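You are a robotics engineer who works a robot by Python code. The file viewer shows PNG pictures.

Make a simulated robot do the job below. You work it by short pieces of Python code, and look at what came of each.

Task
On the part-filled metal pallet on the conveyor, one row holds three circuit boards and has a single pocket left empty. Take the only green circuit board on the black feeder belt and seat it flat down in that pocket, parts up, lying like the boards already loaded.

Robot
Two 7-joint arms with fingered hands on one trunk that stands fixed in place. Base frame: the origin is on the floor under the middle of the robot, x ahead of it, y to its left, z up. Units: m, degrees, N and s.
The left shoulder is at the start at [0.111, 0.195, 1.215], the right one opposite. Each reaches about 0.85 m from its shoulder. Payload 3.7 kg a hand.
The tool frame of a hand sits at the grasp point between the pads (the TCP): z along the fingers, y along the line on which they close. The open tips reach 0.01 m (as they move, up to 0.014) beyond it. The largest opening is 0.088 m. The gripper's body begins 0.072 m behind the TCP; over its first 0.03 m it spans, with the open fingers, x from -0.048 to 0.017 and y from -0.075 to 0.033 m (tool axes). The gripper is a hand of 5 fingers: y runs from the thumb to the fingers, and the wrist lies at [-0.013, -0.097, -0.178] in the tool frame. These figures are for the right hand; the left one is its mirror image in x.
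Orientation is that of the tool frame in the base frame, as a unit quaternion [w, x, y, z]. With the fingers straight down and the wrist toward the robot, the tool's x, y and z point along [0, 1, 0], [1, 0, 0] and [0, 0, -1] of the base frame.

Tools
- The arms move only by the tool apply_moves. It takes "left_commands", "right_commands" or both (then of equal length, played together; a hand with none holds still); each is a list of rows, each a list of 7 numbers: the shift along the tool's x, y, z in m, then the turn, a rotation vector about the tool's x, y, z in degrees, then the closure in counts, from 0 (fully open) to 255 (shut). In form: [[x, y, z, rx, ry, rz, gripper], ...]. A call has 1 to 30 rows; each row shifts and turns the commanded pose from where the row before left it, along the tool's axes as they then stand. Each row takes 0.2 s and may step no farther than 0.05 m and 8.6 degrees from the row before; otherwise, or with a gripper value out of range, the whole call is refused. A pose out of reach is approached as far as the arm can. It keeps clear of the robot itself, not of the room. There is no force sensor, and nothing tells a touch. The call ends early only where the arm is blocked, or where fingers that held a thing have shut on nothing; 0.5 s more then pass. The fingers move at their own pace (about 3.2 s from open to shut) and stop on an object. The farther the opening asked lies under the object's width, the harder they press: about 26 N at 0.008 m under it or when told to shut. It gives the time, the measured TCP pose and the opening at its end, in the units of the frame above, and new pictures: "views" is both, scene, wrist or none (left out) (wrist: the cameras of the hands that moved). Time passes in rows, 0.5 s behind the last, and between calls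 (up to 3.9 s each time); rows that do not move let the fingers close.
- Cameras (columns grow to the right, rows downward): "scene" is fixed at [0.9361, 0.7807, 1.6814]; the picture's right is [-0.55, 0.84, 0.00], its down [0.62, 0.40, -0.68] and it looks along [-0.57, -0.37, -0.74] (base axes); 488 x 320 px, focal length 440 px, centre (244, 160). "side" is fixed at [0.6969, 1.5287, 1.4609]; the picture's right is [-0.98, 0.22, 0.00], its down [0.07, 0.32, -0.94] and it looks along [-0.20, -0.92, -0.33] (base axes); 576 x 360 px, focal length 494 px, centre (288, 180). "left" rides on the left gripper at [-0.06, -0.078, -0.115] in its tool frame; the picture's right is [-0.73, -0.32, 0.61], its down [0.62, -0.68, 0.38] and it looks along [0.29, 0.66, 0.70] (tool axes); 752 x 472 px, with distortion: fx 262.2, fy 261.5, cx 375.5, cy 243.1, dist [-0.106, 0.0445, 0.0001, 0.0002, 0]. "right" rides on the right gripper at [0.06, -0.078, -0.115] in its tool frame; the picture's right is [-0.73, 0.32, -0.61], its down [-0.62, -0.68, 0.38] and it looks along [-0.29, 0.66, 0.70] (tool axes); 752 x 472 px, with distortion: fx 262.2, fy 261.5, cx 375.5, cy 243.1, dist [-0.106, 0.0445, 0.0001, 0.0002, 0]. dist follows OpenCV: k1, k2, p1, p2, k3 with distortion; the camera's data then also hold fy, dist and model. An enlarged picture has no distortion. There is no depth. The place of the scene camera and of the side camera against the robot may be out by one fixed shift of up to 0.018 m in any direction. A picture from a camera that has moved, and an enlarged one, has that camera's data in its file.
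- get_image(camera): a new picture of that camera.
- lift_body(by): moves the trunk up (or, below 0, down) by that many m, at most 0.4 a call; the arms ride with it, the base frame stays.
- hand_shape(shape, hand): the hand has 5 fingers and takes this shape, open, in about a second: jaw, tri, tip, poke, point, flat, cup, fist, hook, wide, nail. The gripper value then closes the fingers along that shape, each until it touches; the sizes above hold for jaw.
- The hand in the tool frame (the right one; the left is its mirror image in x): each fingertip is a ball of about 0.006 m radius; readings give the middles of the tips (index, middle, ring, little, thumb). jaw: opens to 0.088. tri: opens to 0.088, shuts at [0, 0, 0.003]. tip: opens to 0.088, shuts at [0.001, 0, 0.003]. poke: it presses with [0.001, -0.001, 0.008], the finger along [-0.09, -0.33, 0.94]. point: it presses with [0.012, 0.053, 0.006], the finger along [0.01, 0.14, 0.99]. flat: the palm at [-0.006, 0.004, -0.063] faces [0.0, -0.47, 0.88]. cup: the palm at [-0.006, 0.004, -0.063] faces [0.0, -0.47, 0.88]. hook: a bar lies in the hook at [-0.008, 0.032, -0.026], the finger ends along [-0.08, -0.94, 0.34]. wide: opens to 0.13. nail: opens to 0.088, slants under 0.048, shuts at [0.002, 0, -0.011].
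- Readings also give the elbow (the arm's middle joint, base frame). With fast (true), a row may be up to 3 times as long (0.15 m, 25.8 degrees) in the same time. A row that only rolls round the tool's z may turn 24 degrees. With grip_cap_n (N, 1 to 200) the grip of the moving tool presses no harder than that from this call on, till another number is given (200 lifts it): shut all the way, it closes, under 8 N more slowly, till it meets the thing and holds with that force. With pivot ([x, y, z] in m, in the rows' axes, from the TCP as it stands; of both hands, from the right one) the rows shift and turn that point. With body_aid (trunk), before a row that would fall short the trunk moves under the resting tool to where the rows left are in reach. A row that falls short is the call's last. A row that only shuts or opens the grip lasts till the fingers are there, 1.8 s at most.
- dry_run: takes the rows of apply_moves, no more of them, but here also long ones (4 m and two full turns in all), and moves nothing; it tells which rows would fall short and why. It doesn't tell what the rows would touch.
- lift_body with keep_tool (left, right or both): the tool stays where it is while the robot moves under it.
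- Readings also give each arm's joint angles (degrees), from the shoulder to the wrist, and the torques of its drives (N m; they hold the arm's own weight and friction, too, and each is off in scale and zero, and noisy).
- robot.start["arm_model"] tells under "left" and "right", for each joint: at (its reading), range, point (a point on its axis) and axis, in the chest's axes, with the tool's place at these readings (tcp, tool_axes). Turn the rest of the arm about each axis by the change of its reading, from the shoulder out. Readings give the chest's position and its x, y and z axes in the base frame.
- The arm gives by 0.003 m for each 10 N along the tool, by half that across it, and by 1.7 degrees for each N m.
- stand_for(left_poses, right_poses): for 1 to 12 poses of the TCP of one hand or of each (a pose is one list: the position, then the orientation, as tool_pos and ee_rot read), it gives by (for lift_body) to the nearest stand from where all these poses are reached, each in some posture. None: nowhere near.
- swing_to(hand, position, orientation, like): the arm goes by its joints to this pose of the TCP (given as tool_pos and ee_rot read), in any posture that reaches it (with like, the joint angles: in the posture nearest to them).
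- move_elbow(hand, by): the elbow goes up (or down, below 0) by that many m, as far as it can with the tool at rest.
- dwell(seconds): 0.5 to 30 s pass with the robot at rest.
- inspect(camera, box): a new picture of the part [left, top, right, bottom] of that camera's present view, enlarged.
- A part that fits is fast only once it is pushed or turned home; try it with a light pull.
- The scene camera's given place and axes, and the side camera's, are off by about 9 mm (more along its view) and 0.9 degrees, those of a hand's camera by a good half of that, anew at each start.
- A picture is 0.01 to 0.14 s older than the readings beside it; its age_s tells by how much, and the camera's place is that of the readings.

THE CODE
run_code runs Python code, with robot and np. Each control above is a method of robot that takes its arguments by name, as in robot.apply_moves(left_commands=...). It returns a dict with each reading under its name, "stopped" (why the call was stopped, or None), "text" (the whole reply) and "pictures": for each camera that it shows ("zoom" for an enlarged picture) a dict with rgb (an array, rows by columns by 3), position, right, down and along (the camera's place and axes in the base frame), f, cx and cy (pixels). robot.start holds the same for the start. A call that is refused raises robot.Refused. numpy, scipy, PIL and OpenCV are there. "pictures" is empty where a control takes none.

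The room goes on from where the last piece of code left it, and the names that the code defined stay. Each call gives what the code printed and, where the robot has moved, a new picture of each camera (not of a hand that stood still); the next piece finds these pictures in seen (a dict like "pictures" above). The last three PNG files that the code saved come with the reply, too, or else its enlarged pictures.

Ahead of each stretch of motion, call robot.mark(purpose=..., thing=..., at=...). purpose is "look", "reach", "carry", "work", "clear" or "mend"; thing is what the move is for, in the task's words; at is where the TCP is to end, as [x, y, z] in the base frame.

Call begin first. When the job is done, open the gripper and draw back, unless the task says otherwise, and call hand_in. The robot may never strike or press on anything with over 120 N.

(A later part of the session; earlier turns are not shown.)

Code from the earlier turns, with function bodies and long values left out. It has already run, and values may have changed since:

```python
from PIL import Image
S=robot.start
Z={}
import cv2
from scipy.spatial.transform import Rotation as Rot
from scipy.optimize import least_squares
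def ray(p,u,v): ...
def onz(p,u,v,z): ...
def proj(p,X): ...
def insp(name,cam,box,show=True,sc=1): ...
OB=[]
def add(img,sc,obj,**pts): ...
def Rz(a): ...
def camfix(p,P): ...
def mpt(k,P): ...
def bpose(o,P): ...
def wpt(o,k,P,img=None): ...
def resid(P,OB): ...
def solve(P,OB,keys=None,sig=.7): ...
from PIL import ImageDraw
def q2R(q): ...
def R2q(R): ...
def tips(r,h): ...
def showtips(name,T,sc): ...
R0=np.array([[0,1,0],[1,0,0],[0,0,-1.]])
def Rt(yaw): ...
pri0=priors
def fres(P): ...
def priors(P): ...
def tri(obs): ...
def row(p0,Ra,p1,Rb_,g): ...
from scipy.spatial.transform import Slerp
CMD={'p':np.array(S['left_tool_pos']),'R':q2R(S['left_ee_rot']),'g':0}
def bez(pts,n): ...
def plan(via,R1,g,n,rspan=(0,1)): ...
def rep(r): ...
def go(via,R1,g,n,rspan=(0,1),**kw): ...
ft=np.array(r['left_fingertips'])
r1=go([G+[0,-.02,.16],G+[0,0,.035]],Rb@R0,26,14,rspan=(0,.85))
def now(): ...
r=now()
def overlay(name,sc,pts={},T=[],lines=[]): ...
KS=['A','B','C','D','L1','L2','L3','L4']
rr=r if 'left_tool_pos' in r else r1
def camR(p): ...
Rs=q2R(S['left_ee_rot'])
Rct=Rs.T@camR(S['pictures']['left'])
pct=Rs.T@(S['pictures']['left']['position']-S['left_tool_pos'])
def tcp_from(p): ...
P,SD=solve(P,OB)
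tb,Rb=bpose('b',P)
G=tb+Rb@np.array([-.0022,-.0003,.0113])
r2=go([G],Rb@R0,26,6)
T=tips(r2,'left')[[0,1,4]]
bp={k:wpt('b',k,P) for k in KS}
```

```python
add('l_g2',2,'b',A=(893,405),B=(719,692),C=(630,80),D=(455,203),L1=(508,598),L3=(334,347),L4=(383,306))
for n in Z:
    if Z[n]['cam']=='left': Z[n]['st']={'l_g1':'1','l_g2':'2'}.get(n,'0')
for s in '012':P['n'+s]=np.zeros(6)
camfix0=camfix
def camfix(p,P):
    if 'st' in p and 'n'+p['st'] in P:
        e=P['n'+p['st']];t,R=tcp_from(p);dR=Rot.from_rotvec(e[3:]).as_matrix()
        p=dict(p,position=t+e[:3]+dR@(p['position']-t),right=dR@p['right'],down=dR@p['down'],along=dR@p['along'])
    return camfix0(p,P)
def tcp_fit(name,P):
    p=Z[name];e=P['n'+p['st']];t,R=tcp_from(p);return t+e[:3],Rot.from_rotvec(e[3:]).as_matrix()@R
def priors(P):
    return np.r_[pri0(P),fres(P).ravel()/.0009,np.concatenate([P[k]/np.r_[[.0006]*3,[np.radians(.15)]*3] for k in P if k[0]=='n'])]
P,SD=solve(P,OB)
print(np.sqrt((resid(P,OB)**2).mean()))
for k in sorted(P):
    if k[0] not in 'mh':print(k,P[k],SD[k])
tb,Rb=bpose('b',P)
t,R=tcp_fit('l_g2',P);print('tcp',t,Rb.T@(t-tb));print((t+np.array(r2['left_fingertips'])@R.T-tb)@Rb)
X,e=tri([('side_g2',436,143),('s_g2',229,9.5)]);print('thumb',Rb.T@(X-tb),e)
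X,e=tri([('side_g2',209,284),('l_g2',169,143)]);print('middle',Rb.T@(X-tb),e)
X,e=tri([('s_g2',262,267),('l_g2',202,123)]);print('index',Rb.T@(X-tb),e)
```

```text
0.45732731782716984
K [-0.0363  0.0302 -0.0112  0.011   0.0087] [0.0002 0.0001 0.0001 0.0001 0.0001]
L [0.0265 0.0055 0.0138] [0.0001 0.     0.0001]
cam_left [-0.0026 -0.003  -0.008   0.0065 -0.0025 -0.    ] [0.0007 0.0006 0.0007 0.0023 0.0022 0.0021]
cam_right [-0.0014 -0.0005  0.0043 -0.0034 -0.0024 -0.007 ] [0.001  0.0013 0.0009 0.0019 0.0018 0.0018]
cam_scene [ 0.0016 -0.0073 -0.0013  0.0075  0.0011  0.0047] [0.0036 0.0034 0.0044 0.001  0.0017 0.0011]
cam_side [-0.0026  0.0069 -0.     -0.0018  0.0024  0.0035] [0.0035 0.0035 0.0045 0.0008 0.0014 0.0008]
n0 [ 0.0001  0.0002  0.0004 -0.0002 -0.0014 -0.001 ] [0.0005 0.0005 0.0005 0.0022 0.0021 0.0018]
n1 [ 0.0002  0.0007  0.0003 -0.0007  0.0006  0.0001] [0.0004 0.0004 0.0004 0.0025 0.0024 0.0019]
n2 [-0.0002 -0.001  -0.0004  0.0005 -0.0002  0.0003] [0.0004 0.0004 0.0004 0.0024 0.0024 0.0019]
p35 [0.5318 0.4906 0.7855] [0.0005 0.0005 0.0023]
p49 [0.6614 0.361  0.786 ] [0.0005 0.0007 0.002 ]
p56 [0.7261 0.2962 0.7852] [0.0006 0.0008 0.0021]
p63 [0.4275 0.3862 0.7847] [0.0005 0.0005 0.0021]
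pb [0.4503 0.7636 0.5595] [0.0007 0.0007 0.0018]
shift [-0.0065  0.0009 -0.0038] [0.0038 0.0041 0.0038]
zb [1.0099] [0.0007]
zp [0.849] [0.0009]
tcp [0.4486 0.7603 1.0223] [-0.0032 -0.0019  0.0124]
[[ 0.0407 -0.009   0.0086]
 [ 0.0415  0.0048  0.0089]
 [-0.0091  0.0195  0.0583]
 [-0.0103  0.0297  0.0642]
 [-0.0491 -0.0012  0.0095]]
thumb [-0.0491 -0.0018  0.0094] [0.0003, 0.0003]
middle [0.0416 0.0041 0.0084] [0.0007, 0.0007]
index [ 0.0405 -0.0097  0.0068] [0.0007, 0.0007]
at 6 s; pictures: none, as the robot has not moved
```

```python
G=CMD['p']+Rb@np.array([.0007,.0021,-.0011])
robot.mark(purpose='reach',thing='green circuit board on the feeder belt',at=[float(x) for x in G])
rows=[row(CMD['p'],CMD['R'],G,CMD['R'],26),[0,0,0,0,0,0,255],[0,0,0,0,0,0,255]]
r3=robot.apply_moves(left_commands=rows,grip_cap_n=14);CMD.update(p=G,g=255);rep(r3)
print((tips(r3,'left')-tb)@Rb)
T=tips(r3,'left')[[0,1,4]];bp={k:wpt('b',k,P) for k in KS}
insp('l_g3','left',[335,185,570,400],False);overlay('l_g3',2,bp,T)
insp('side_g3','side',[285,230,361,275],False);overlay('side_g3',2,bp,T)
insp('s_g3','scene',[340,224,424,280],False);overlay('s_g3',2,bp,T)
```

```text
stopped None t 7.5
left_tool_pos [0.4469, 0.763, 1.0212]
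left_ee_rot [-0.001, 0.485, 0.874, 0.001]
left_width 0.0679
left_fingertips [[-0.0068, 0.0398, 0.0049], [0.0072, 0.0381, 0.0031], [0.0216, -0.0062, -0.0507], [0.0309, -0.0078, -0.0561], [-0.0005, -0.0351, 0.0027]]
left_joint angles [13.6, 72.1, 29.3, 60.6, 62.3, -69.4, -6.8]
left_joint torques [5.28, 18.96, 5.47, 3.56, 0.11, 0.62, 0.16]
left_elbow [0.1414, 0.5162, 1.1274]
chest position [0.0909, 0.0003, 1.2198]
cmd [0.448  0.7638 1.0203] err [-0.0011 -0.0008  0.0009] [ 0.1558  0.0448 -0.125 ]
[[ 0.0366 -0.0056  0.0064]
 [ 0.0349  0.0084  0.0083]
 [-0.0094  0.0228  0.0621]
 [-0.011   0.0321  0.0675]
 [-0.0383  0.0009  0.0086]]
l_g3 tip [408.5 268.1]
l_g3 tip [346.2 321.4]
l_g3 tip [552.8 704. ]
l_g3 {'A': (921, 391), 'B': (746, 680), 'C': (650, 68), 'D': (472, 193), 'L1': (532, 586), 'L2': (468, 632), 'L3': (351, 336), 'L4': (400, 294)}
side_g3 tip [380.  537.4]
side_g3 tip [478.4 560.3]
side_g3 tip [831.2 328.4]
side_g3 {'A': (429, 265), 'B': (737, 316), 'C': (43, 451), 'D': (233, 572), 'L1': (731, 305), 'L2': (800, 335), 'L3': (509, 485), 'L4': (439, 452)}
s_g3 tip [540.2 512.2]
s_g3 tip [636.2 497.1]
s_g3 tip [487.4  77. ]
s_g3 {'A': (117, 156), 'B': (335, 68), 'C': (187, 558), 'D': (445, 593), 'L1': (469, 122), 'L2': (540, 123), 'L3': (613, 427), 'L4': (538, 426)}
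at 7 s; pictures: scene, left, side, l_g3.png, side_g3.png, s_g3.png
```

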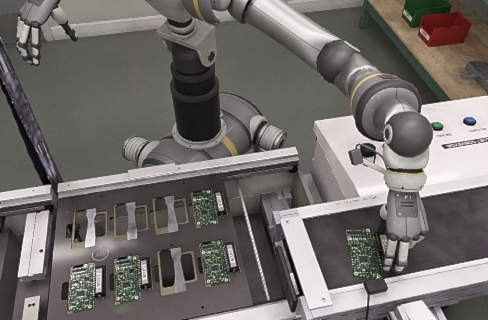

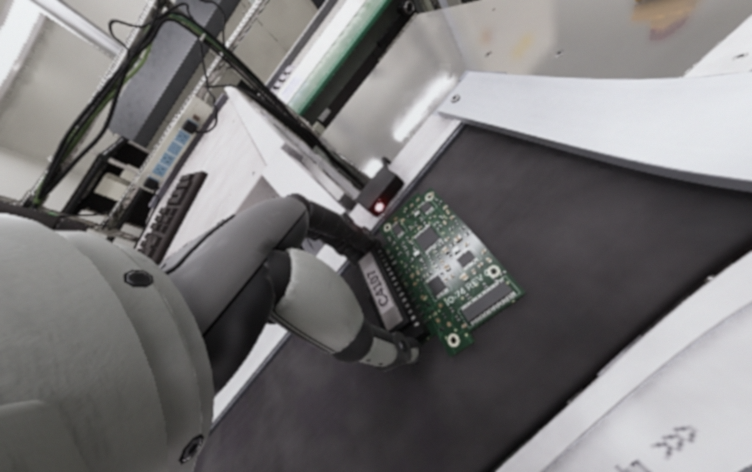

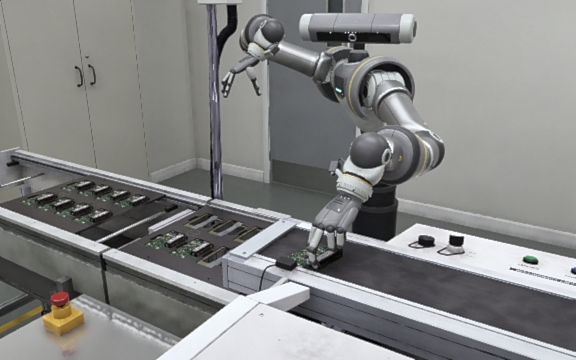

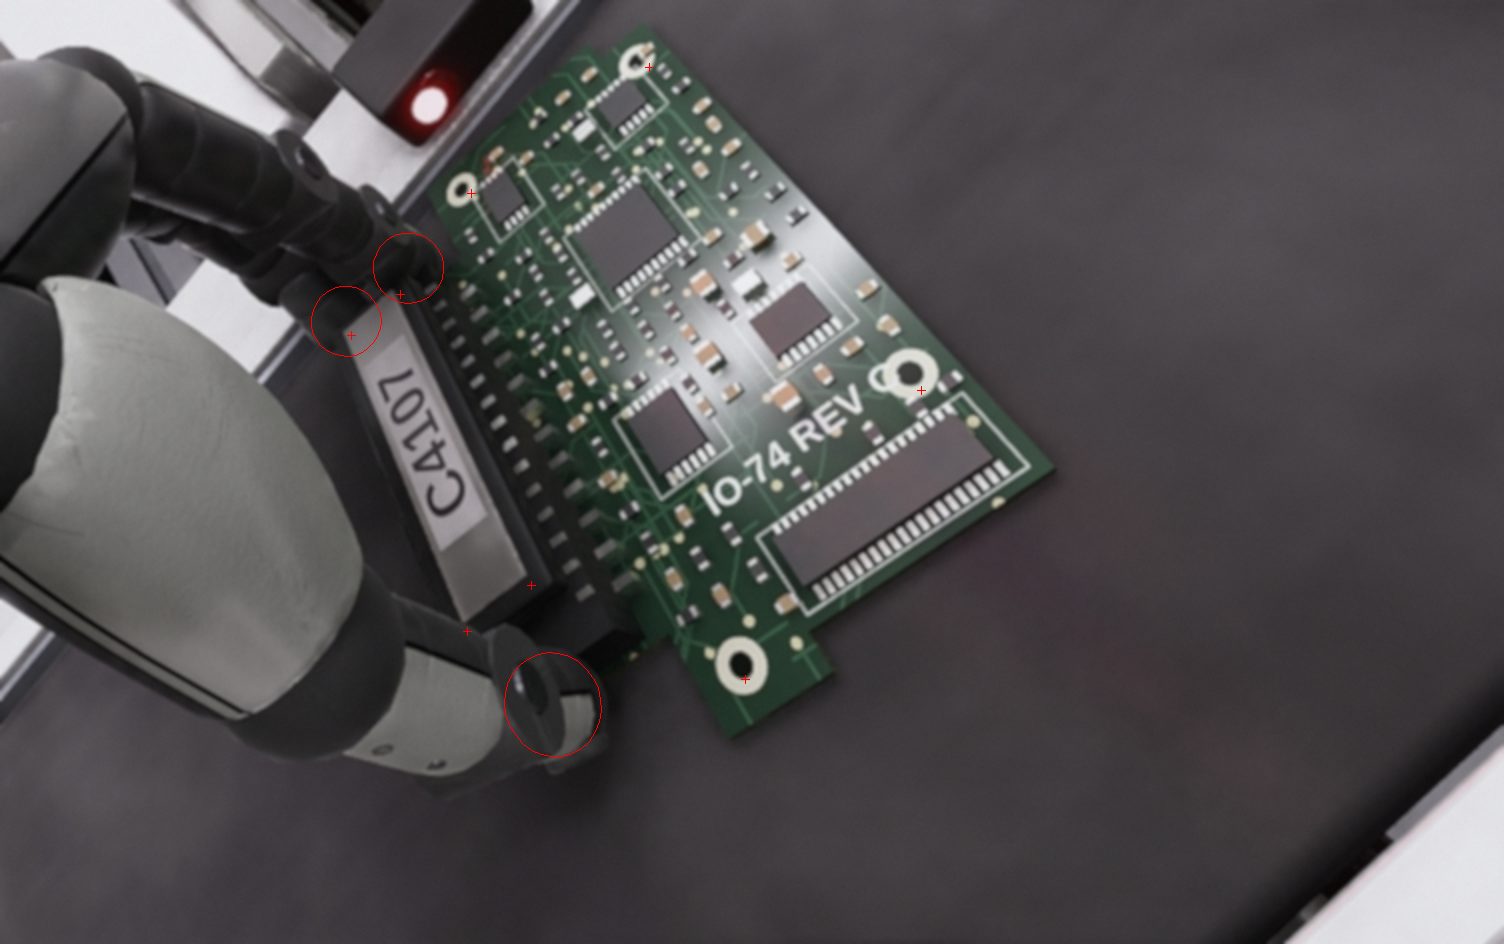

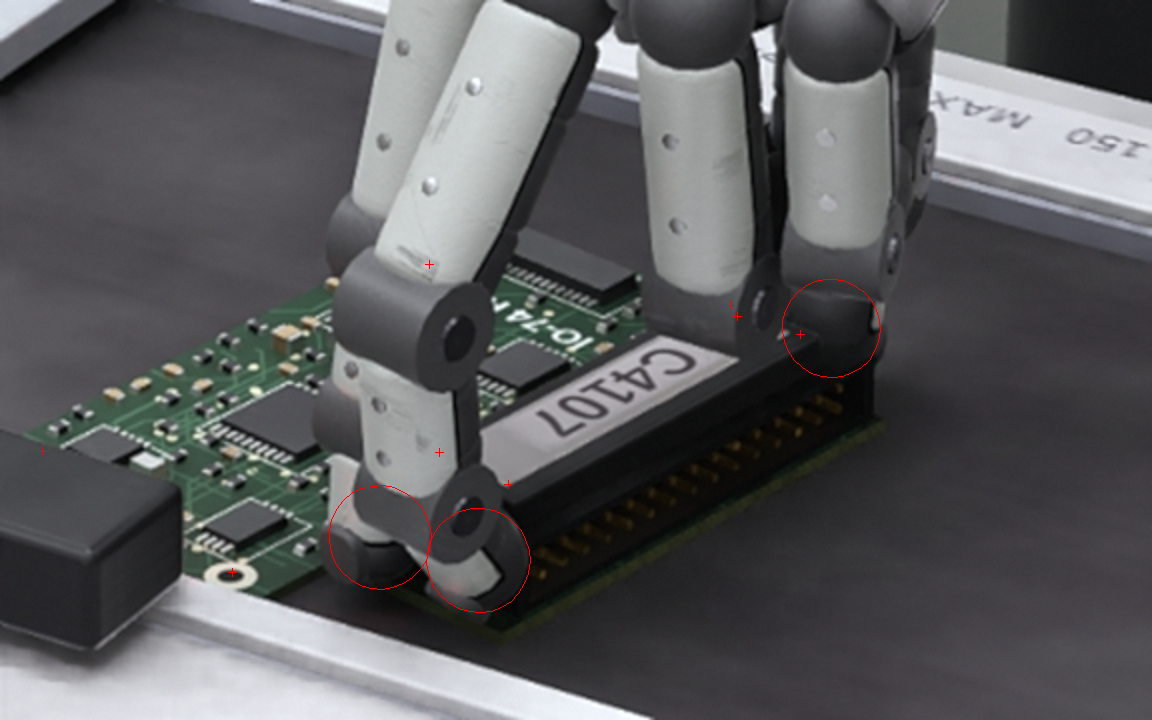

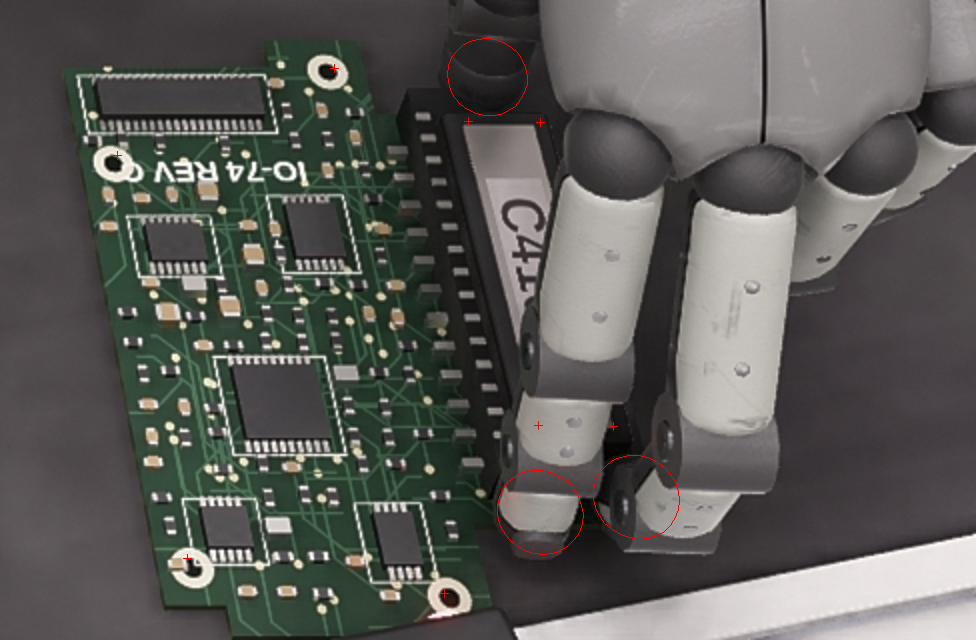

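```python
def bright(name,sc,gam=.5):
    a=(255*(Z[name]['rgb']/255.)**gam).astype(np.uint8);im=Image.fromarray(a);im.resize((int(im.width*sc),int(im.height*sc)),Image.BICUBIC).save(name+'.png')
insp('side_t','side',[322,240,352,262],False);bright('side_t',1.5)
insp('l_t3','left',[365,300,460,380],False);bright('l_t3',1.5)
insp('s_t','scene',[368,222,398,242],False);bright('s_t',1.5)
```

```text
at 7 s; pictures: side_t.png, l_t3.png, s_t.png
```

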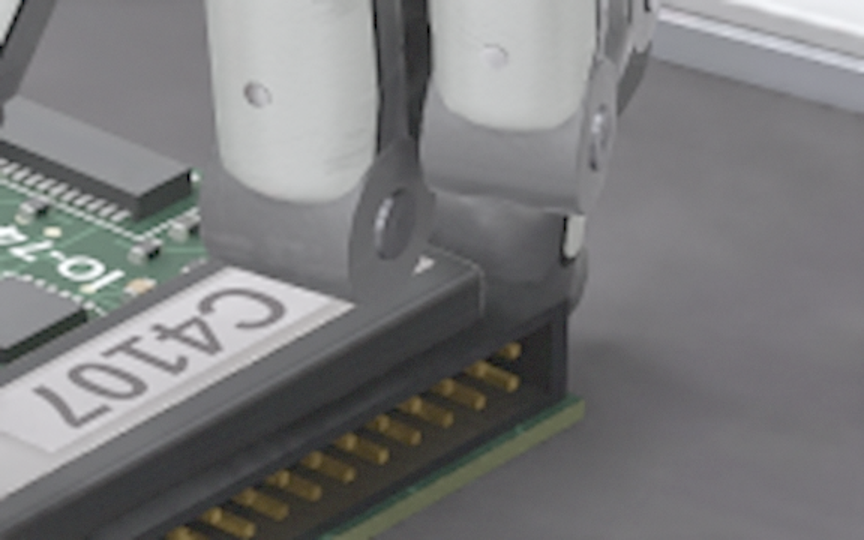

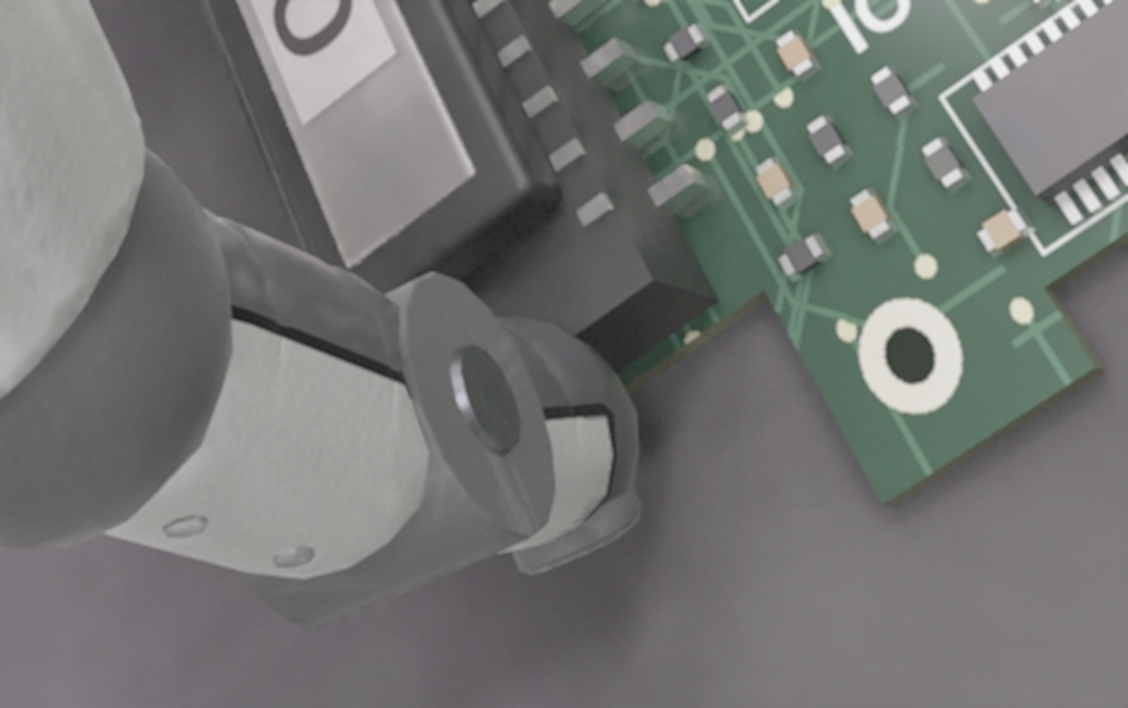

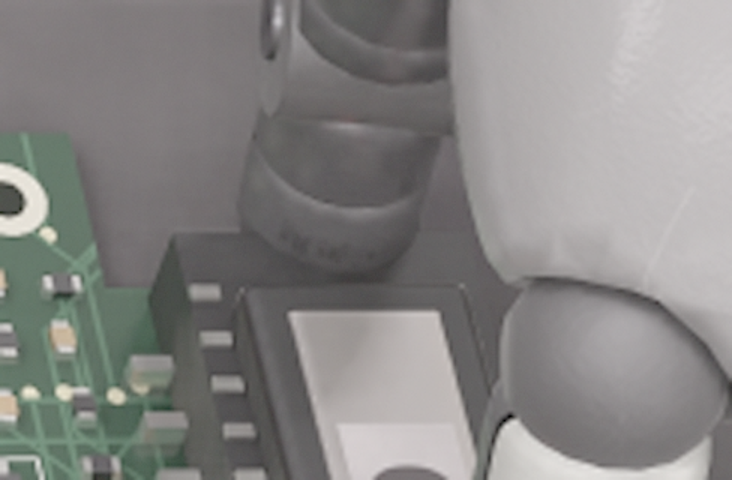

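```python
TGT=np.r_[(P['p35'][:2]+P['p49'][:2])/2,P['zp']];print(TGT)
robot.mark(purpose='carry',thing='green circuit board to the empty pocket',at=[float(x) for x in TGT+[-.002,-.002,.011]])
r4=go([CMD['p']+[0,0,.02],CMD['p']+Rb@np.array([-.003,0,.04])],CMD['R'],255,7)
T=tips(r4,'left')[[0,1,4]];d=np.array(r4['left_tool_pos'])-r3['left_tool_pos'];bp={k:wpt('b',k,P)+d for k in KS}
insp('l_g4','left',[335,185,570,400],False);overlay('l_g4',2,bp,T)
insp('side_g4','side',[282,207,358,255],False);overlay('side_g4',2,bp,T)
insp('s_g4','scene',[340,210,430,272],False);overlay('s_g4',2,bp,T)
```

```text
[0.5966 0.4258 0.849 ]
stopped None t 9.3
left_tool_pos [0.445, 0.7622, 1.0614]
left_ee_rot [-0.001, 0.485, 0.874, 0.001]
left_width 0.0681
left_fingertips [[-0.0068, 0.0398, 0.0049], [0.0072, 0.0381, 0.0031], [0.021, -0.0044, -0.0548], [0.0308, -0.004, -0.0586], [0.0002, -0.0344, 0.0024]]
left_joint angles [14.9, 75.4, 30.1, 61.2, 63.3, -73.4, -5.9]
left_joint torques [5.91, 20.12, 5.44, 3.23, 0.23, 0.75, 0.18]
left_elbow [0.1395, 0.5234, 1.1483]
chest position [0.0909, 0.0003, 1.2198]
cmd [0.4454 0.7622 1.0603] err [-0.0004 -0.      0.0011] [ 0.1558  0.0448 -0.125 ]
l_g4 tip [399.2 266.2]
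l_g4 tip [337.  319.6]
l_g4 tip [533.8 698.7]
l_g4 {'A': (909, 387), 'B': (734, 676), 'C': (640, 65), 'D': (463, 191), 'L1': (521, 583), 'L2': (457, 629), 'L3': (342, 334), 'L4': (391, 292)}
side_g4 tip [445.3 548.6]
side_g4 tip [544.2 568.4]
side_g4 tip [897.7 355.3]
side_g4 {'A': (493, 301), 'B': (802, 349), 'C': (106, 473), 'D': (298, 585), 'L1': (796, 329), 'L2': (866, 356), 'L3': (575, 494), 'L4': (505, 465)}
s_g4 tip [563.9 467.2]
s_g4 tip [654.1 452.9]
s_g4 tip [516.1  71.1]
s_g4 {'A': (164, 142), 'B': (367, 62), 'C': (232, 511), 'D': (475, 543), 'L1': (494, 108), 'L2': (561, 109), 'L3': (632, 387), 'L4': (562, 386)}
at 9 s; pictures: scene, left, side, l_g4.png, side_g4.png, s_g4.png
```

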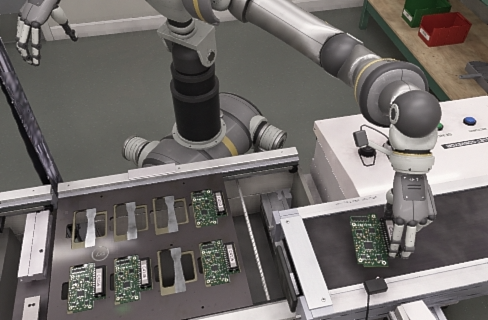

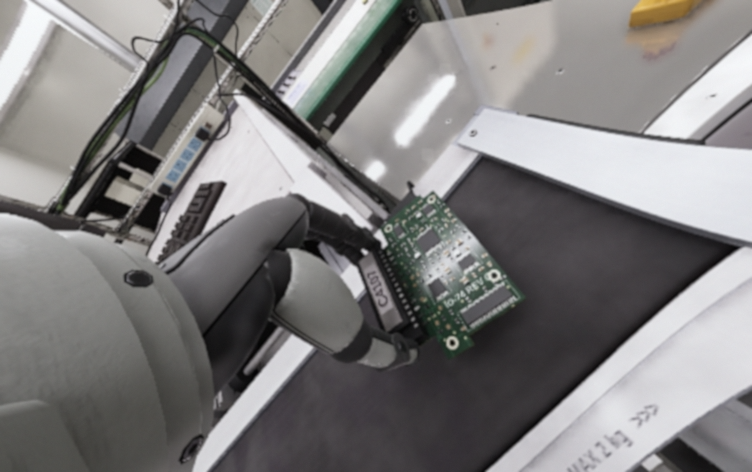

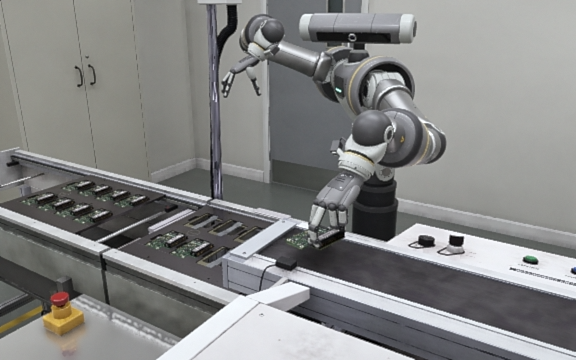

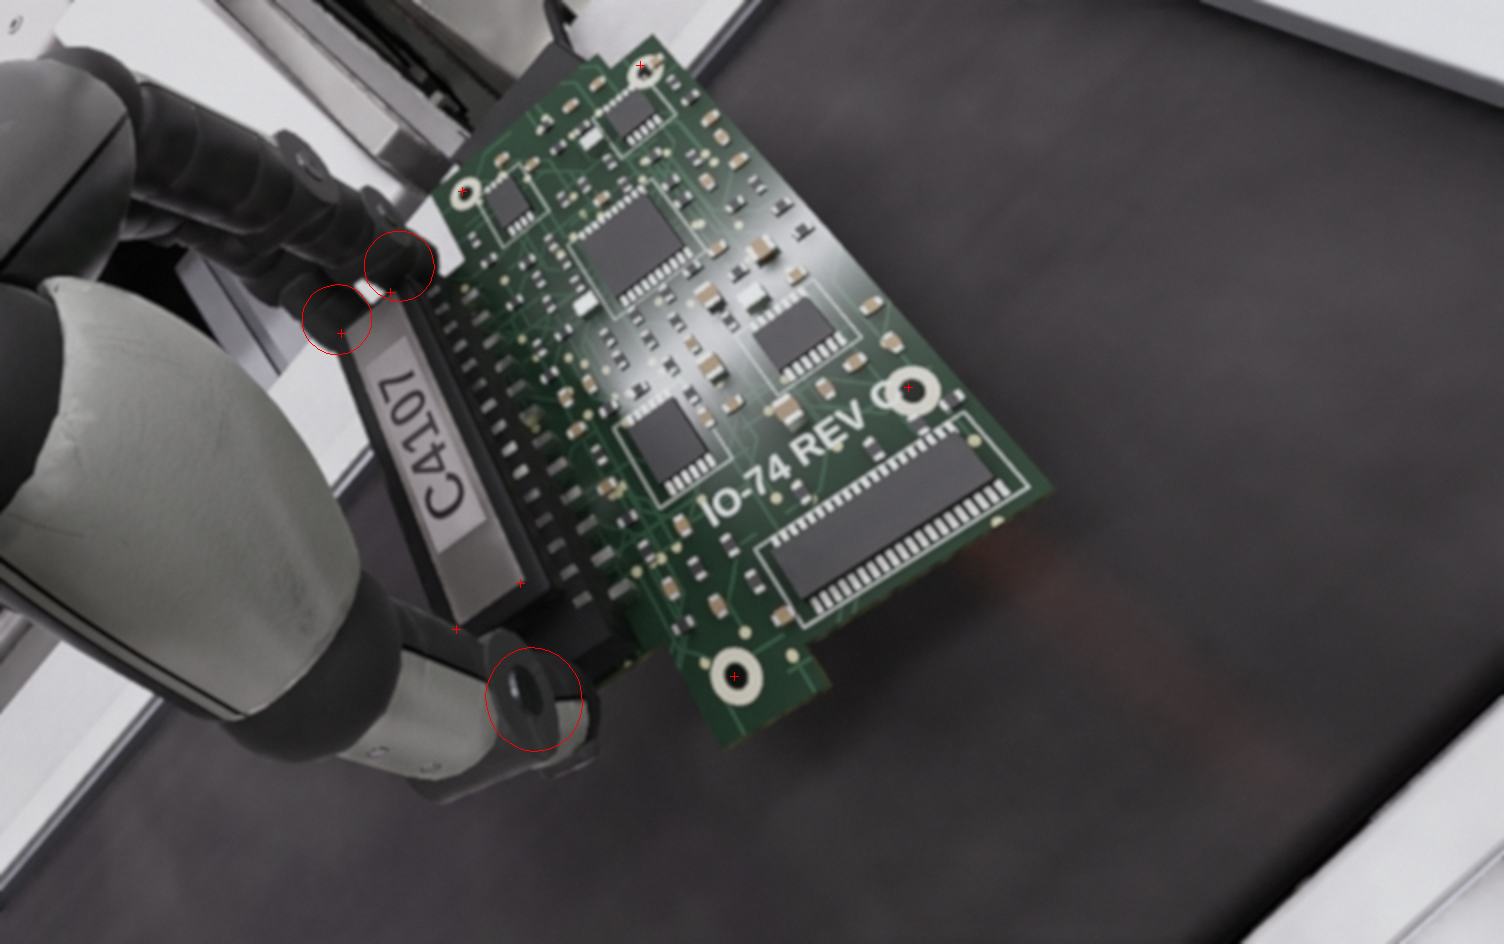

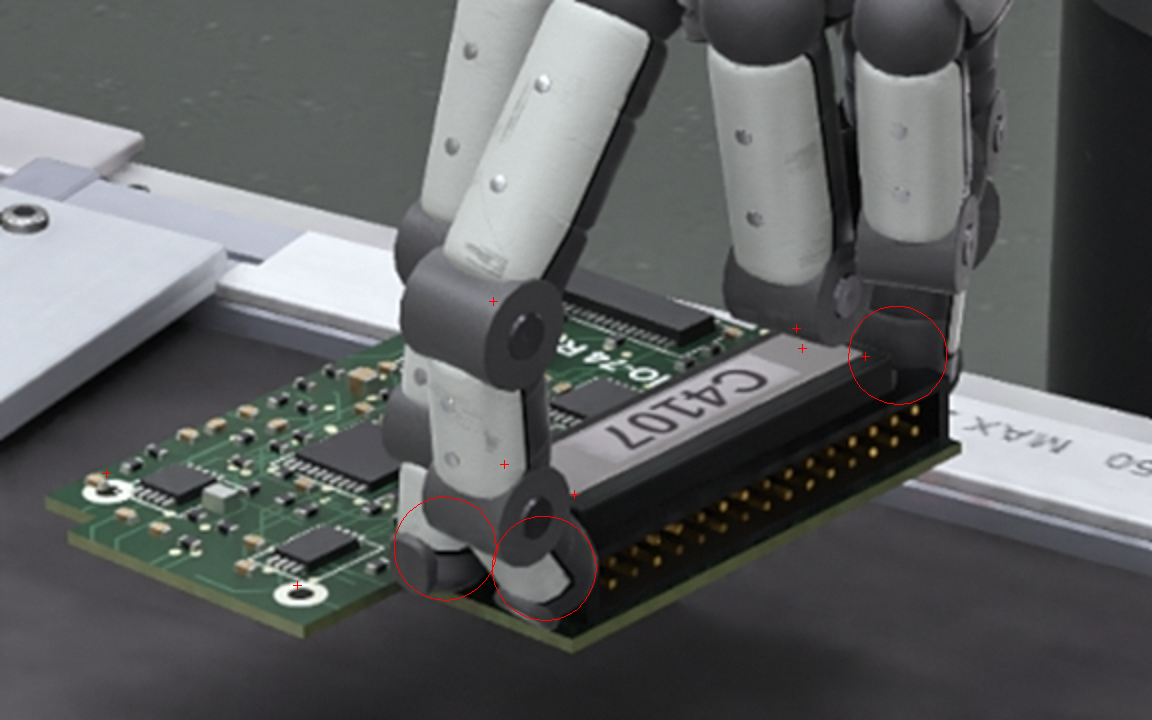

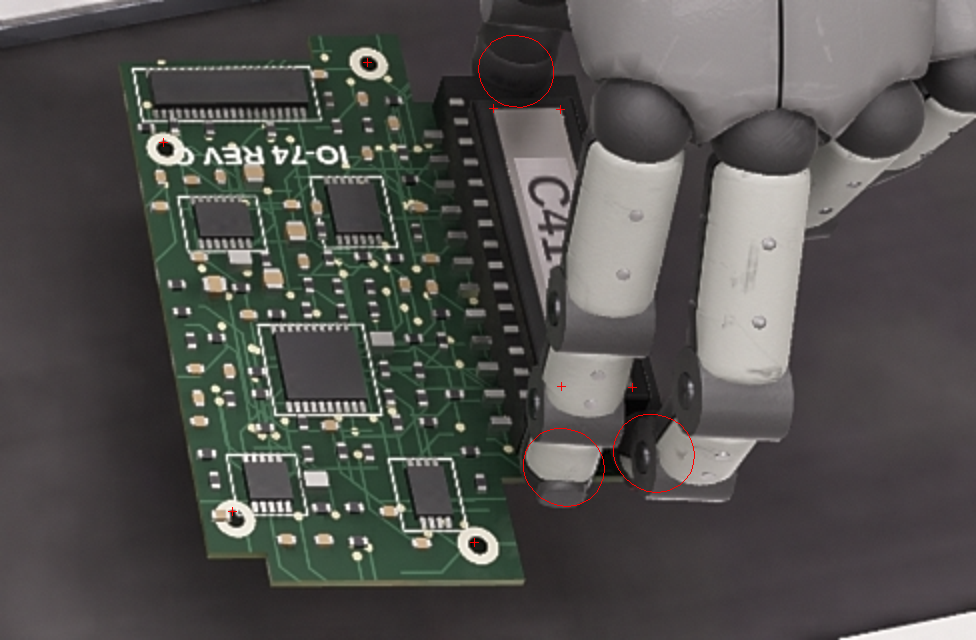

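```python
def fitboard(obs,t0,R0_):
    L=[(n,k,(u+.5)/sc,(v+.5)/sc) for n,(sc,d) in obs.items() for k,(u,v) in d.items()]
    C={n:camfix(Z[n],P) for n in obs}
    def f(x):
        R=Rot.from_rotvec(x[3:]).as_matrix()@R0_
        return np.concatenate([proj(C[n],t0+x[:3]+R@mpt(k,P))[0]-(u,v) for n,k,u,v in L])
    s=least_squares(f,np.zeros(6),x_scale='jac');R=Rot.from_rotvec(s.x[3:]).as_matrix()@R0_
    print('fit',list(obs),t0+s.x[:3],'yaw,pitch,roll',Rot.from_matrix(R).as_euler('ZYX',degrees=True),'rms',np.sqrt((s.fun**2).mean()).round(2))
    return t0+s.x[:3],R
oL={'l_g4':(2,dict(A=(912,391),B=(736,676),C=(645,72),D=(465,194),L1=(522,583),L2=(459,627),L3=(343,335),L4=(393,293)))}
oW={'side_g4':(2,dict(C=(107,491),D=(300,594),L2=(864,357),L3=(576,497))),'s_g4':(2,dict(A=(165,149),B=(368,63),C=(236,519),D=(478,546),L1=(493,108),L2=(560,108)))}
tl,Rl=fitboard(oL,tb+d,Rb);tw,Rw=fitboard(oW,tb+d,Rb)
t,R=tcp_from(Z['l_g4']);HB_t=R.T@(tl-t);HB_R=R.T@Rl;print(HB_t,t)
Xs,e=tri([('side_g4',12,109),('s_belt',77,119)]);print('stop plate screw near',Xs,e)
Xs2,e=tri([('side_pocket',443,202),('s_belt',151,278)]);print('far',Xs2,e)
cs=camfix(Z['s_belt'],P);ends=[onz(cs,48,97,Xs[2]-.008),onz(cs,104,272,Xs[2]-.008)];print(ends)
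RT=Rz((P['p35'][2]+P['p49'][2]+P['p56'][2])/3);print([RT.T@(e-TGT) for e in ends+[Xs,Xs2]])
Rg=RT@HB_R.T;Gp=TGT-Rg@HB_t;print(Gp,Rot.from_matrix(Rg@R0.T).as_euler('ZYX',degrees=True))
via=[np.array([.47,.71,1.10]),np.r_[Gp[:2],1.14],np.r_[Gp[:2],1.0],Gp+[0,0,.02]]
ps,_=bez([CMD['p']]+via,22);print((ps-Gp)@RT)
rows,_,_=plan(via,Rg,255,22,(0,.8));print(robot.dry_run(left_commands=rows)['text'])
```

```text
fit ['l_g4'] [0.4483 0.7629 1.0498] yaw,pitch,roll [32.2187  0.3838  1.4211] rms 0.35
fit ['side_g4', 's_g4'] [0.4482 0.7631 1.0499] yaw,pitch,roll [32.43    0.3546  1.4233] rms 0.46
[-0.0007  0.0034  0.0118] [0.445  0.7617 1.0616]
stop plate screw near [0.4931 0.5924 1.0188] [0.0, 0.0]
far [0.5931 0.7138 1.0193] [0.0003, 0.0003]
[array([0.4811, 0.5559, 1.0108]), array([0.6042, 0.6795, 1.0108])]
[array([0.0103, 0.1736, 0.1618]), array([0.1849, 0.1739, 0.1618]), array([0.0447, 0.1909, 0.1698]), array([0.2012, 0.206 , 0.1703])]
[0.5934 0.4241 0.8608] [44.5343 -0.3804 -1.4629]
[[0.1338 0.3416 0.201 ]
 [0.1314 0.3352 0.2047]
 [0.1273 0.3243 0.2096]
 [0.1214 0.3088 0.2151]
 [0.1137 0.289  0.2205]
 [0.1046 0.2654 0.2252]
 [0.0941 0.2385 0.2289]
 [0.0824 0.2088 0.2308]
 [0.0699 0.177  0.2304]
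 [0.057  0.144  0.2269]
 [0.0439 0.111  0.2192]
 [0.0315 0.0794 0.2064]
 [0.0204 0.0514 0.1875]
 [0.0117 0.0294 0.1631]
 [0.0058 0.0147 0.1354]
 [0.0025 0.0063 0.1077]
 [0.0009 0.0023 0.0823]
 [0.0003 0.0006 0.0605]
 [0.     0.0001 0.0431]
 [0.     0.     0.0303]
 [0.     0.     0.0226]
 [0.     0.     0.02  ]]
every row is in reach
left fingertips at the last pose, as now bent (base frame): [[0.626, 0.447, 0.877], [0.615, 0.456, 0.878], [0.574, 0.437, 0.936], [0.567, 0.444, 0.94], [0.568, 0.4, 0.878]]
at 9 s; pictures: scene, side
```

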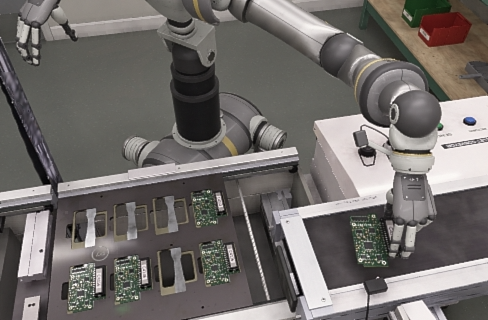

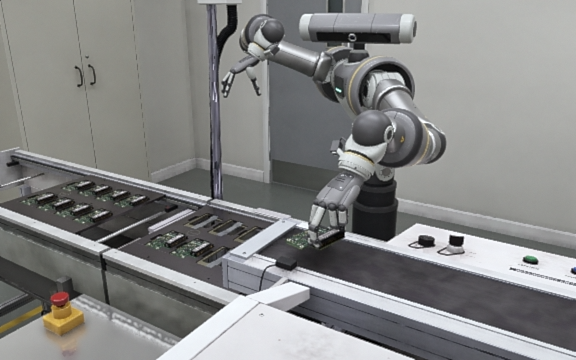

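```python
insp('s_pk','scene',[148,240,210,300],False);insp('r_pk','right',[25,115,140,195],False)
robot.mark(purpose='carry',thing='green circuit board to the empty pocket',at=[float(x) for x in Gp])
r5=go(via,Rg,255,22,(0,.8))
def look(tag,r):
    insp('l_'+tag,'left',[335,150,600,400],False);insp('s_'+tag,'scene',[135,232,235,300],False);insp('r_'+tag,'right',[5,105,175,205],False)
    t,R=tcp_from(Z['l_'+tag]);bp={k:t+R@(HB_t+HB_R@mpt(k,P)) for k in KS}
    bp.update({'49'+k:wpt('49',k,P) for k in KS});bp.update(h1=P['h1'],h2=P['h2'])
    for c in 'lsr':overlay(c+'_'+tag,2,bp)
look('p1',r5)
```

```text
stopped None t 14.2
left_tool_pos [0.5935, 0.4254, 0.8814]
left_ee_rot [0.012, 0.388, 0.922, -0.004]
left_width 0.068
left_fingertips [[-0.0068, 0.0398, 0.0049], [0.0072, 0.0381, 0.0031], [0.021, -0.0044, -0.0548], [0.0308, -0.004, -0.0586], [0.0002, -0.0344, 0.0024]]
left_joint angles [35.2, 54.4, -25.5, 98.2, 24.7, -80.1, 67.4]
left_joint torques [10.49, 9.87, 6.6, 3.45, -0.52, 0.54, 0.23]
left_elbow [0.2155, 0.457, 1.042]
chest position [0.0912, 0.0003, 1.2195]
cmd [0.5934 0.4241 0.8808] err [0.0001 0.0013 0.0006] [-0.1758  0.2052 -0.1779]
l_p1 {'A': (832, 469), 'B': (681, 715), 'C': (603, 196), 'D': (449, 301), 'L1': (499, 633), 'L2': (443, 673), 'L3': (345, 421), 'L4': (388, 385), '49A': (1483, 98), '49B': (1328, 362), '49C': (1055, -89), '49D': (860, 44), '49L1': (1094, 294), '49L2': (1020, 345), '49L3': (790, 147), '49L4': (844, 104), 'h1': (860, 786), 'h2': (322, 298)}
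s_p1 {'A': (254, 220), 'B': (411, 126), 'C': (279, 503), 'D': (456, 491), 'L1': (478, 154), 'L2': (527, 145), 'L3': (557, 354), 'L4': (506, 364), '49A': (-150, 341), '49B': (15, 245), '49C': (-144, 629), '49D': (33, 617), '49L1': (73, 274), '49L2': (122, 265), '49L3': (137, 479), '49L4': (85, 488), 'h1': (360, 123), 'h2': (656, 710)}
r_p1 {'A': (901, 558), 'B': (532, 610), 'C': (900, 206), 'D': (557, 114), 'L1': (353, 421), 'L2': (222, 403), 'L3': (252, 98), 'L4': (376, 122), '49A': (1616, 703), '49B': (1367, 757), '49C': (1585, 403), '49D': (1339, 338), '49L1': (1251, 610), '49L2': (1163, 599), '49L3': (1153, 344), '49L4': (1238, 359), 'h1': (684, 775), 'h2': (252, -115)}
at 14 s; pictures: scene, left, side, l_p1.png, s_p1.png, r_p1.png
```

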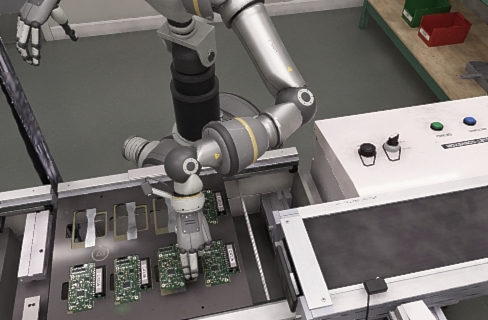

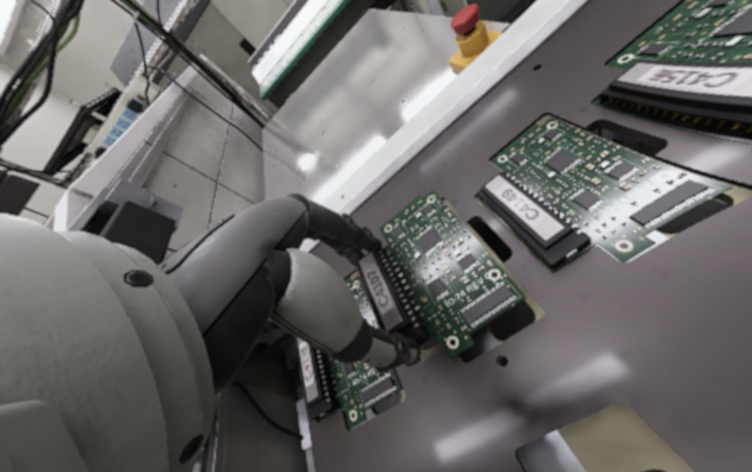

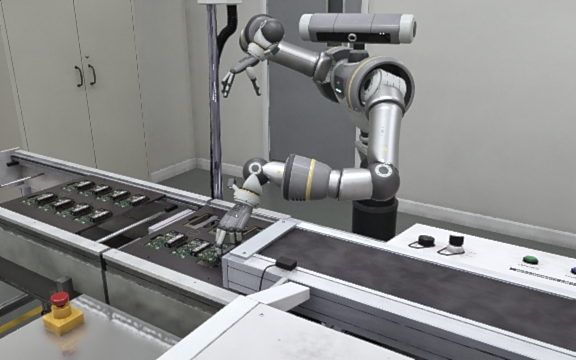

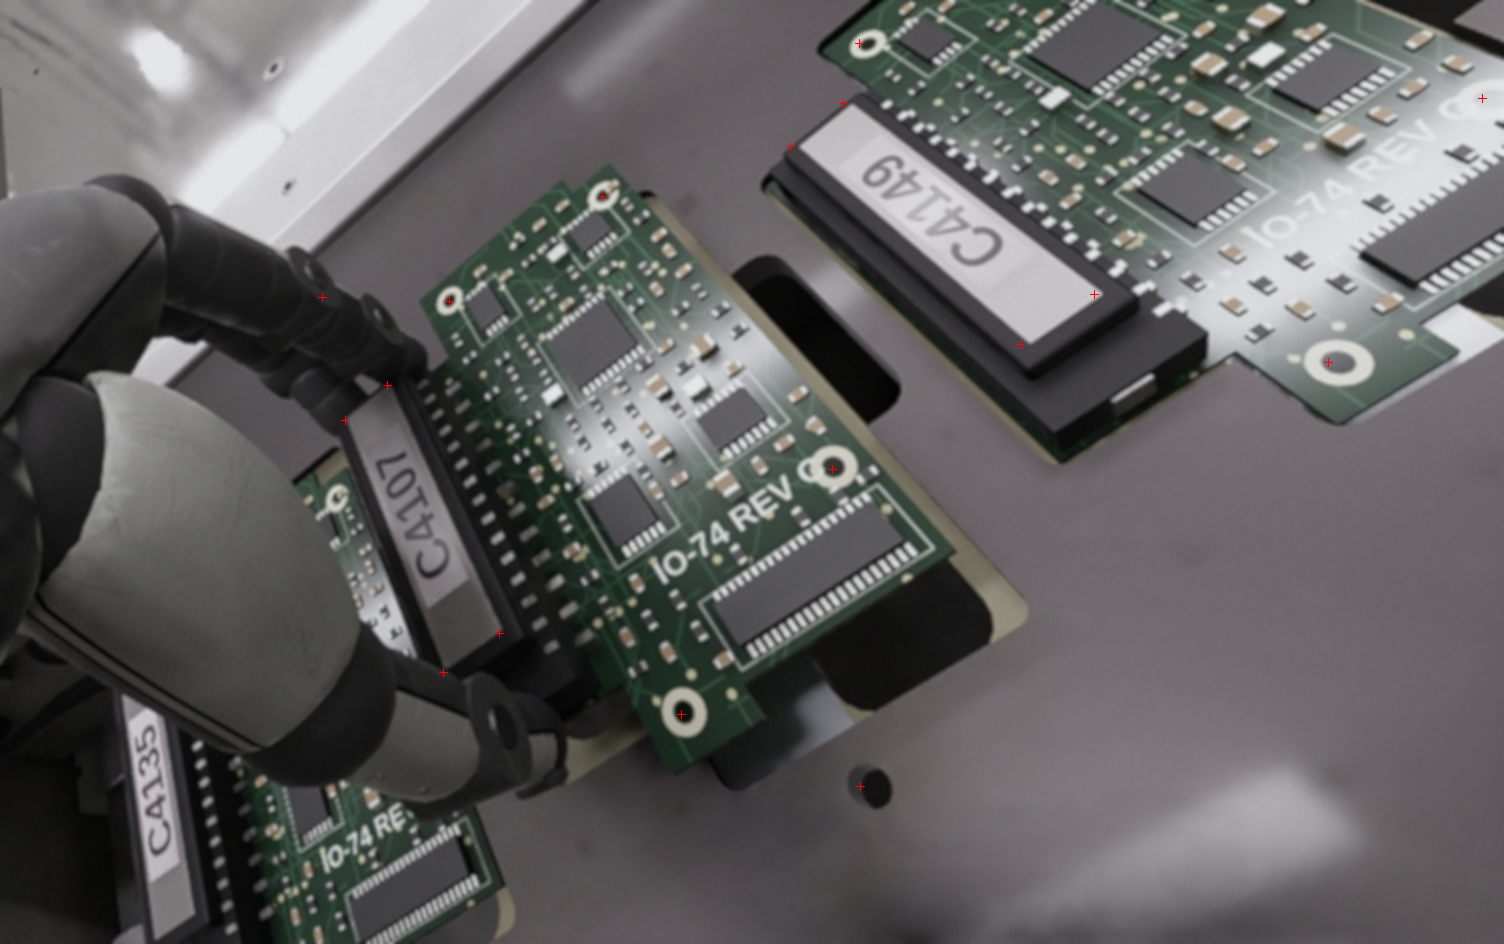

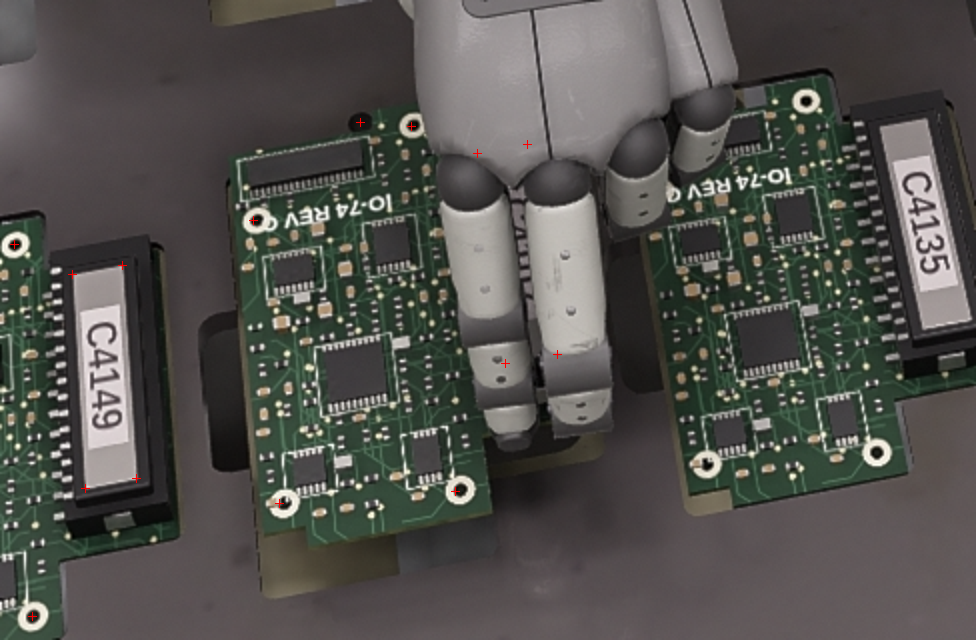

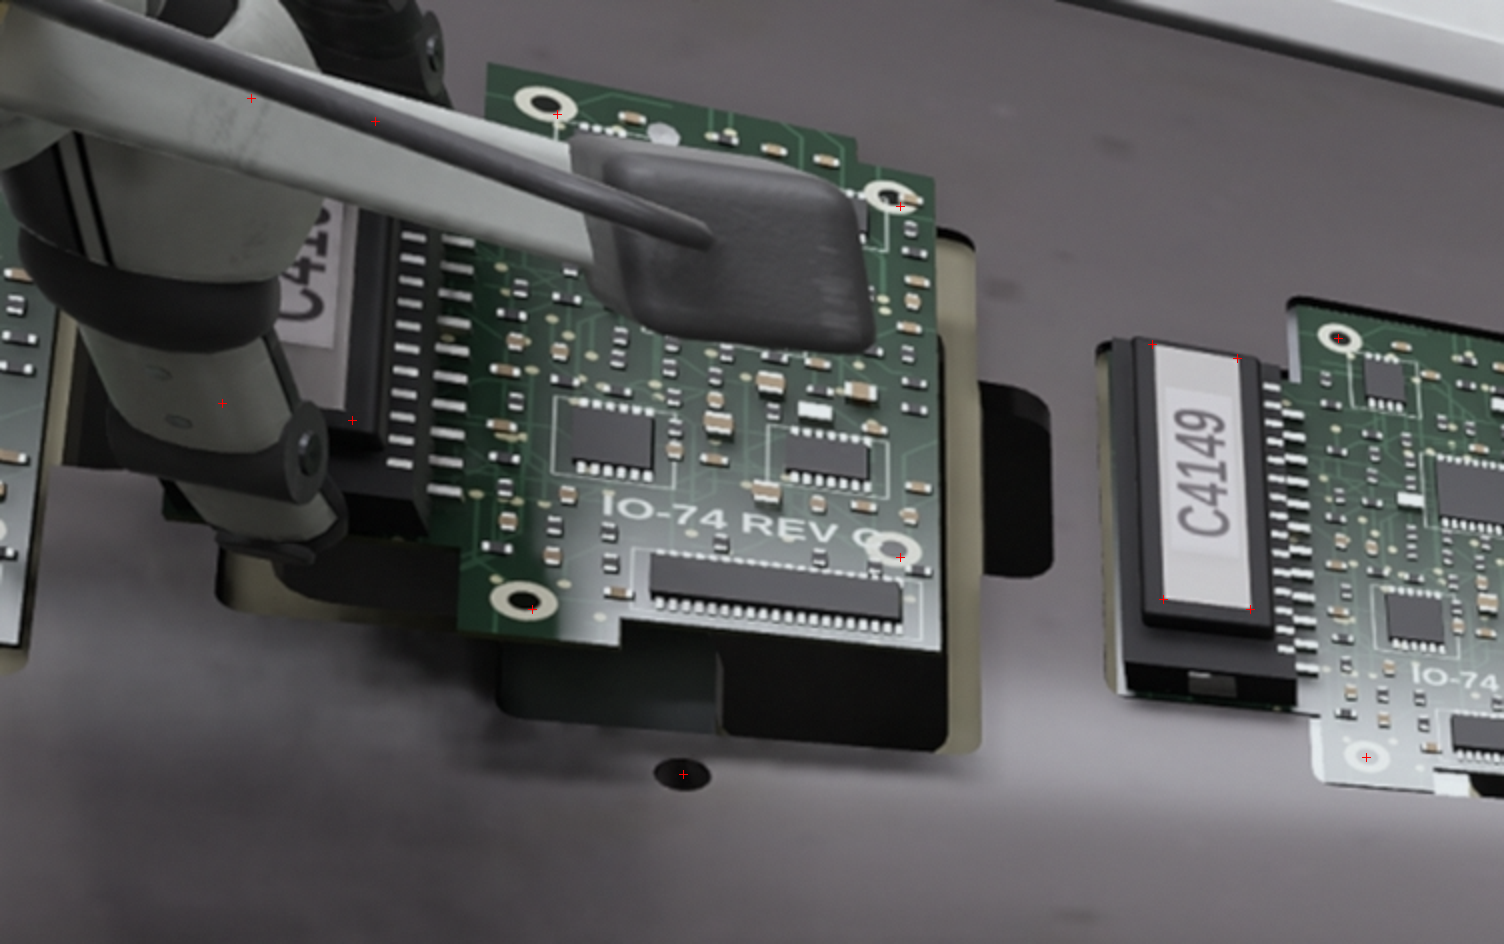

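```python
print(Z['r_p1']['position'],Z['r_49']['position'])
def offs(t,R): print('offset u,v,z mm',(RT.T@(t-TGT)*1000).round(2),'ypr',Rot.from_matrix(RT.T@R).as_euler('ZYX',degrees=True).round(2))
oW={'s_p1':(2,dict(A=(257,220),B=(413,126),C=(284,503),D=(460,490))),'r_p1':(2,dict(A=(893,549),B=(523,601),C=(890,197),D=(546,104)))}
tw,Rw=fitboard(oW,TGT,RT);offs(tw,Rw)
# left camera: held board against the neighbours
Z['l_p1']['st']='5';P['n5']=np.zeros(6);n0=len(OB)
add('l_p1',2,'49',B=(1339,363),D=(868,44),L1=(1104,294),L2=(1031,345),L3=(798,147),L4=(852,104));add('l_p1',2,'w',h1=(870,786));add('l_p1',2,'35',C=(336,498))
P,_=solve(P,OB[n0:],['n5']);print(P['n5'],resid(P,OB[n0:]).T)
tl,Rl=fitboard({'l_p1':(2,dict(A=(833,467),B=(684,713),C=(603,195),D=(449,300),L1=(501,632),L2=(446,671),L3=(346,420),L4=(389,384)))},TGT,RT);offs(tl,Rl)
def rect(name,z,s=8):
    c=camfix(Z[name],P);v=np.arange(-80,30,1/s)/1000;u=np.arange(-62,62,1/s)/1000
    V,U=np.meshgrid(v,u);X=TGT+np.stack([U.ravel(),V.ravel(),np.full(U.size,z)],1)@RT.T
    q=(proj(c,X)-.5).astype(np.float32).reshape(*U.shape,2)
    im=Image.fromarray(cv2.remap(c['rgb'],q[...,0],q[...,1],cv2.INTER_CUBIC));d=ImageDraw.Draw(im)
    o=[P['mP%d'%i] if i!=9 else np.array([P['mP10'][0],P['mP8'][1]]) for i in list(range(1,13))+[1]]
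    d.line([((p[1]*1000+80)*s,(p[0]*1000+62)*s) for p in o],fill=(255,0,0));return np.array(im)
ztop=np.mean([P[h][2] for h in('h1','h2','h3')])-TGT[2];print(ztop)
Image.fromarray(np.hstack([rect('s_pk',ztop),rect('r_pk',ztop)])).save('rect.png')
```

```text
[0.4235 0.1193 1.3165] [0.4234 0.1193 1.3165]
fit ['s_p1', 'r_p1'] [0.5958 0.4277 0.8697] yaw,pitch,roll [45.0376  0.1582  0.3115] rms 0.2
offset u,v,z mm [ 0.81  1.87 20.64] ypr [0.03 0.16 0.31]
[-0.0004  0.001   0.0007 -0.0004 -0.0011  0.0008] [[-0.0259 -0.2895  0.2271 -0.3324  0.0318 -0.1192 -0.1574  0.1169]
 [-0.0073 -0.111   0.1771 -0.0719 -0.2407 -0.244   0.3196  0.1301]]
fit ['l_p1'] [0.5959 0.4277 0.869 ] yaw,pitch,roll [45.0055 -0.0657  0.1068] rms 0.15
offset u,v,z mm [ 0.85  1.8  19.99] ypr [-0.01 -0.07  0.11]
0.0015108732733907226
at 14 s; pictures: rect.png
```

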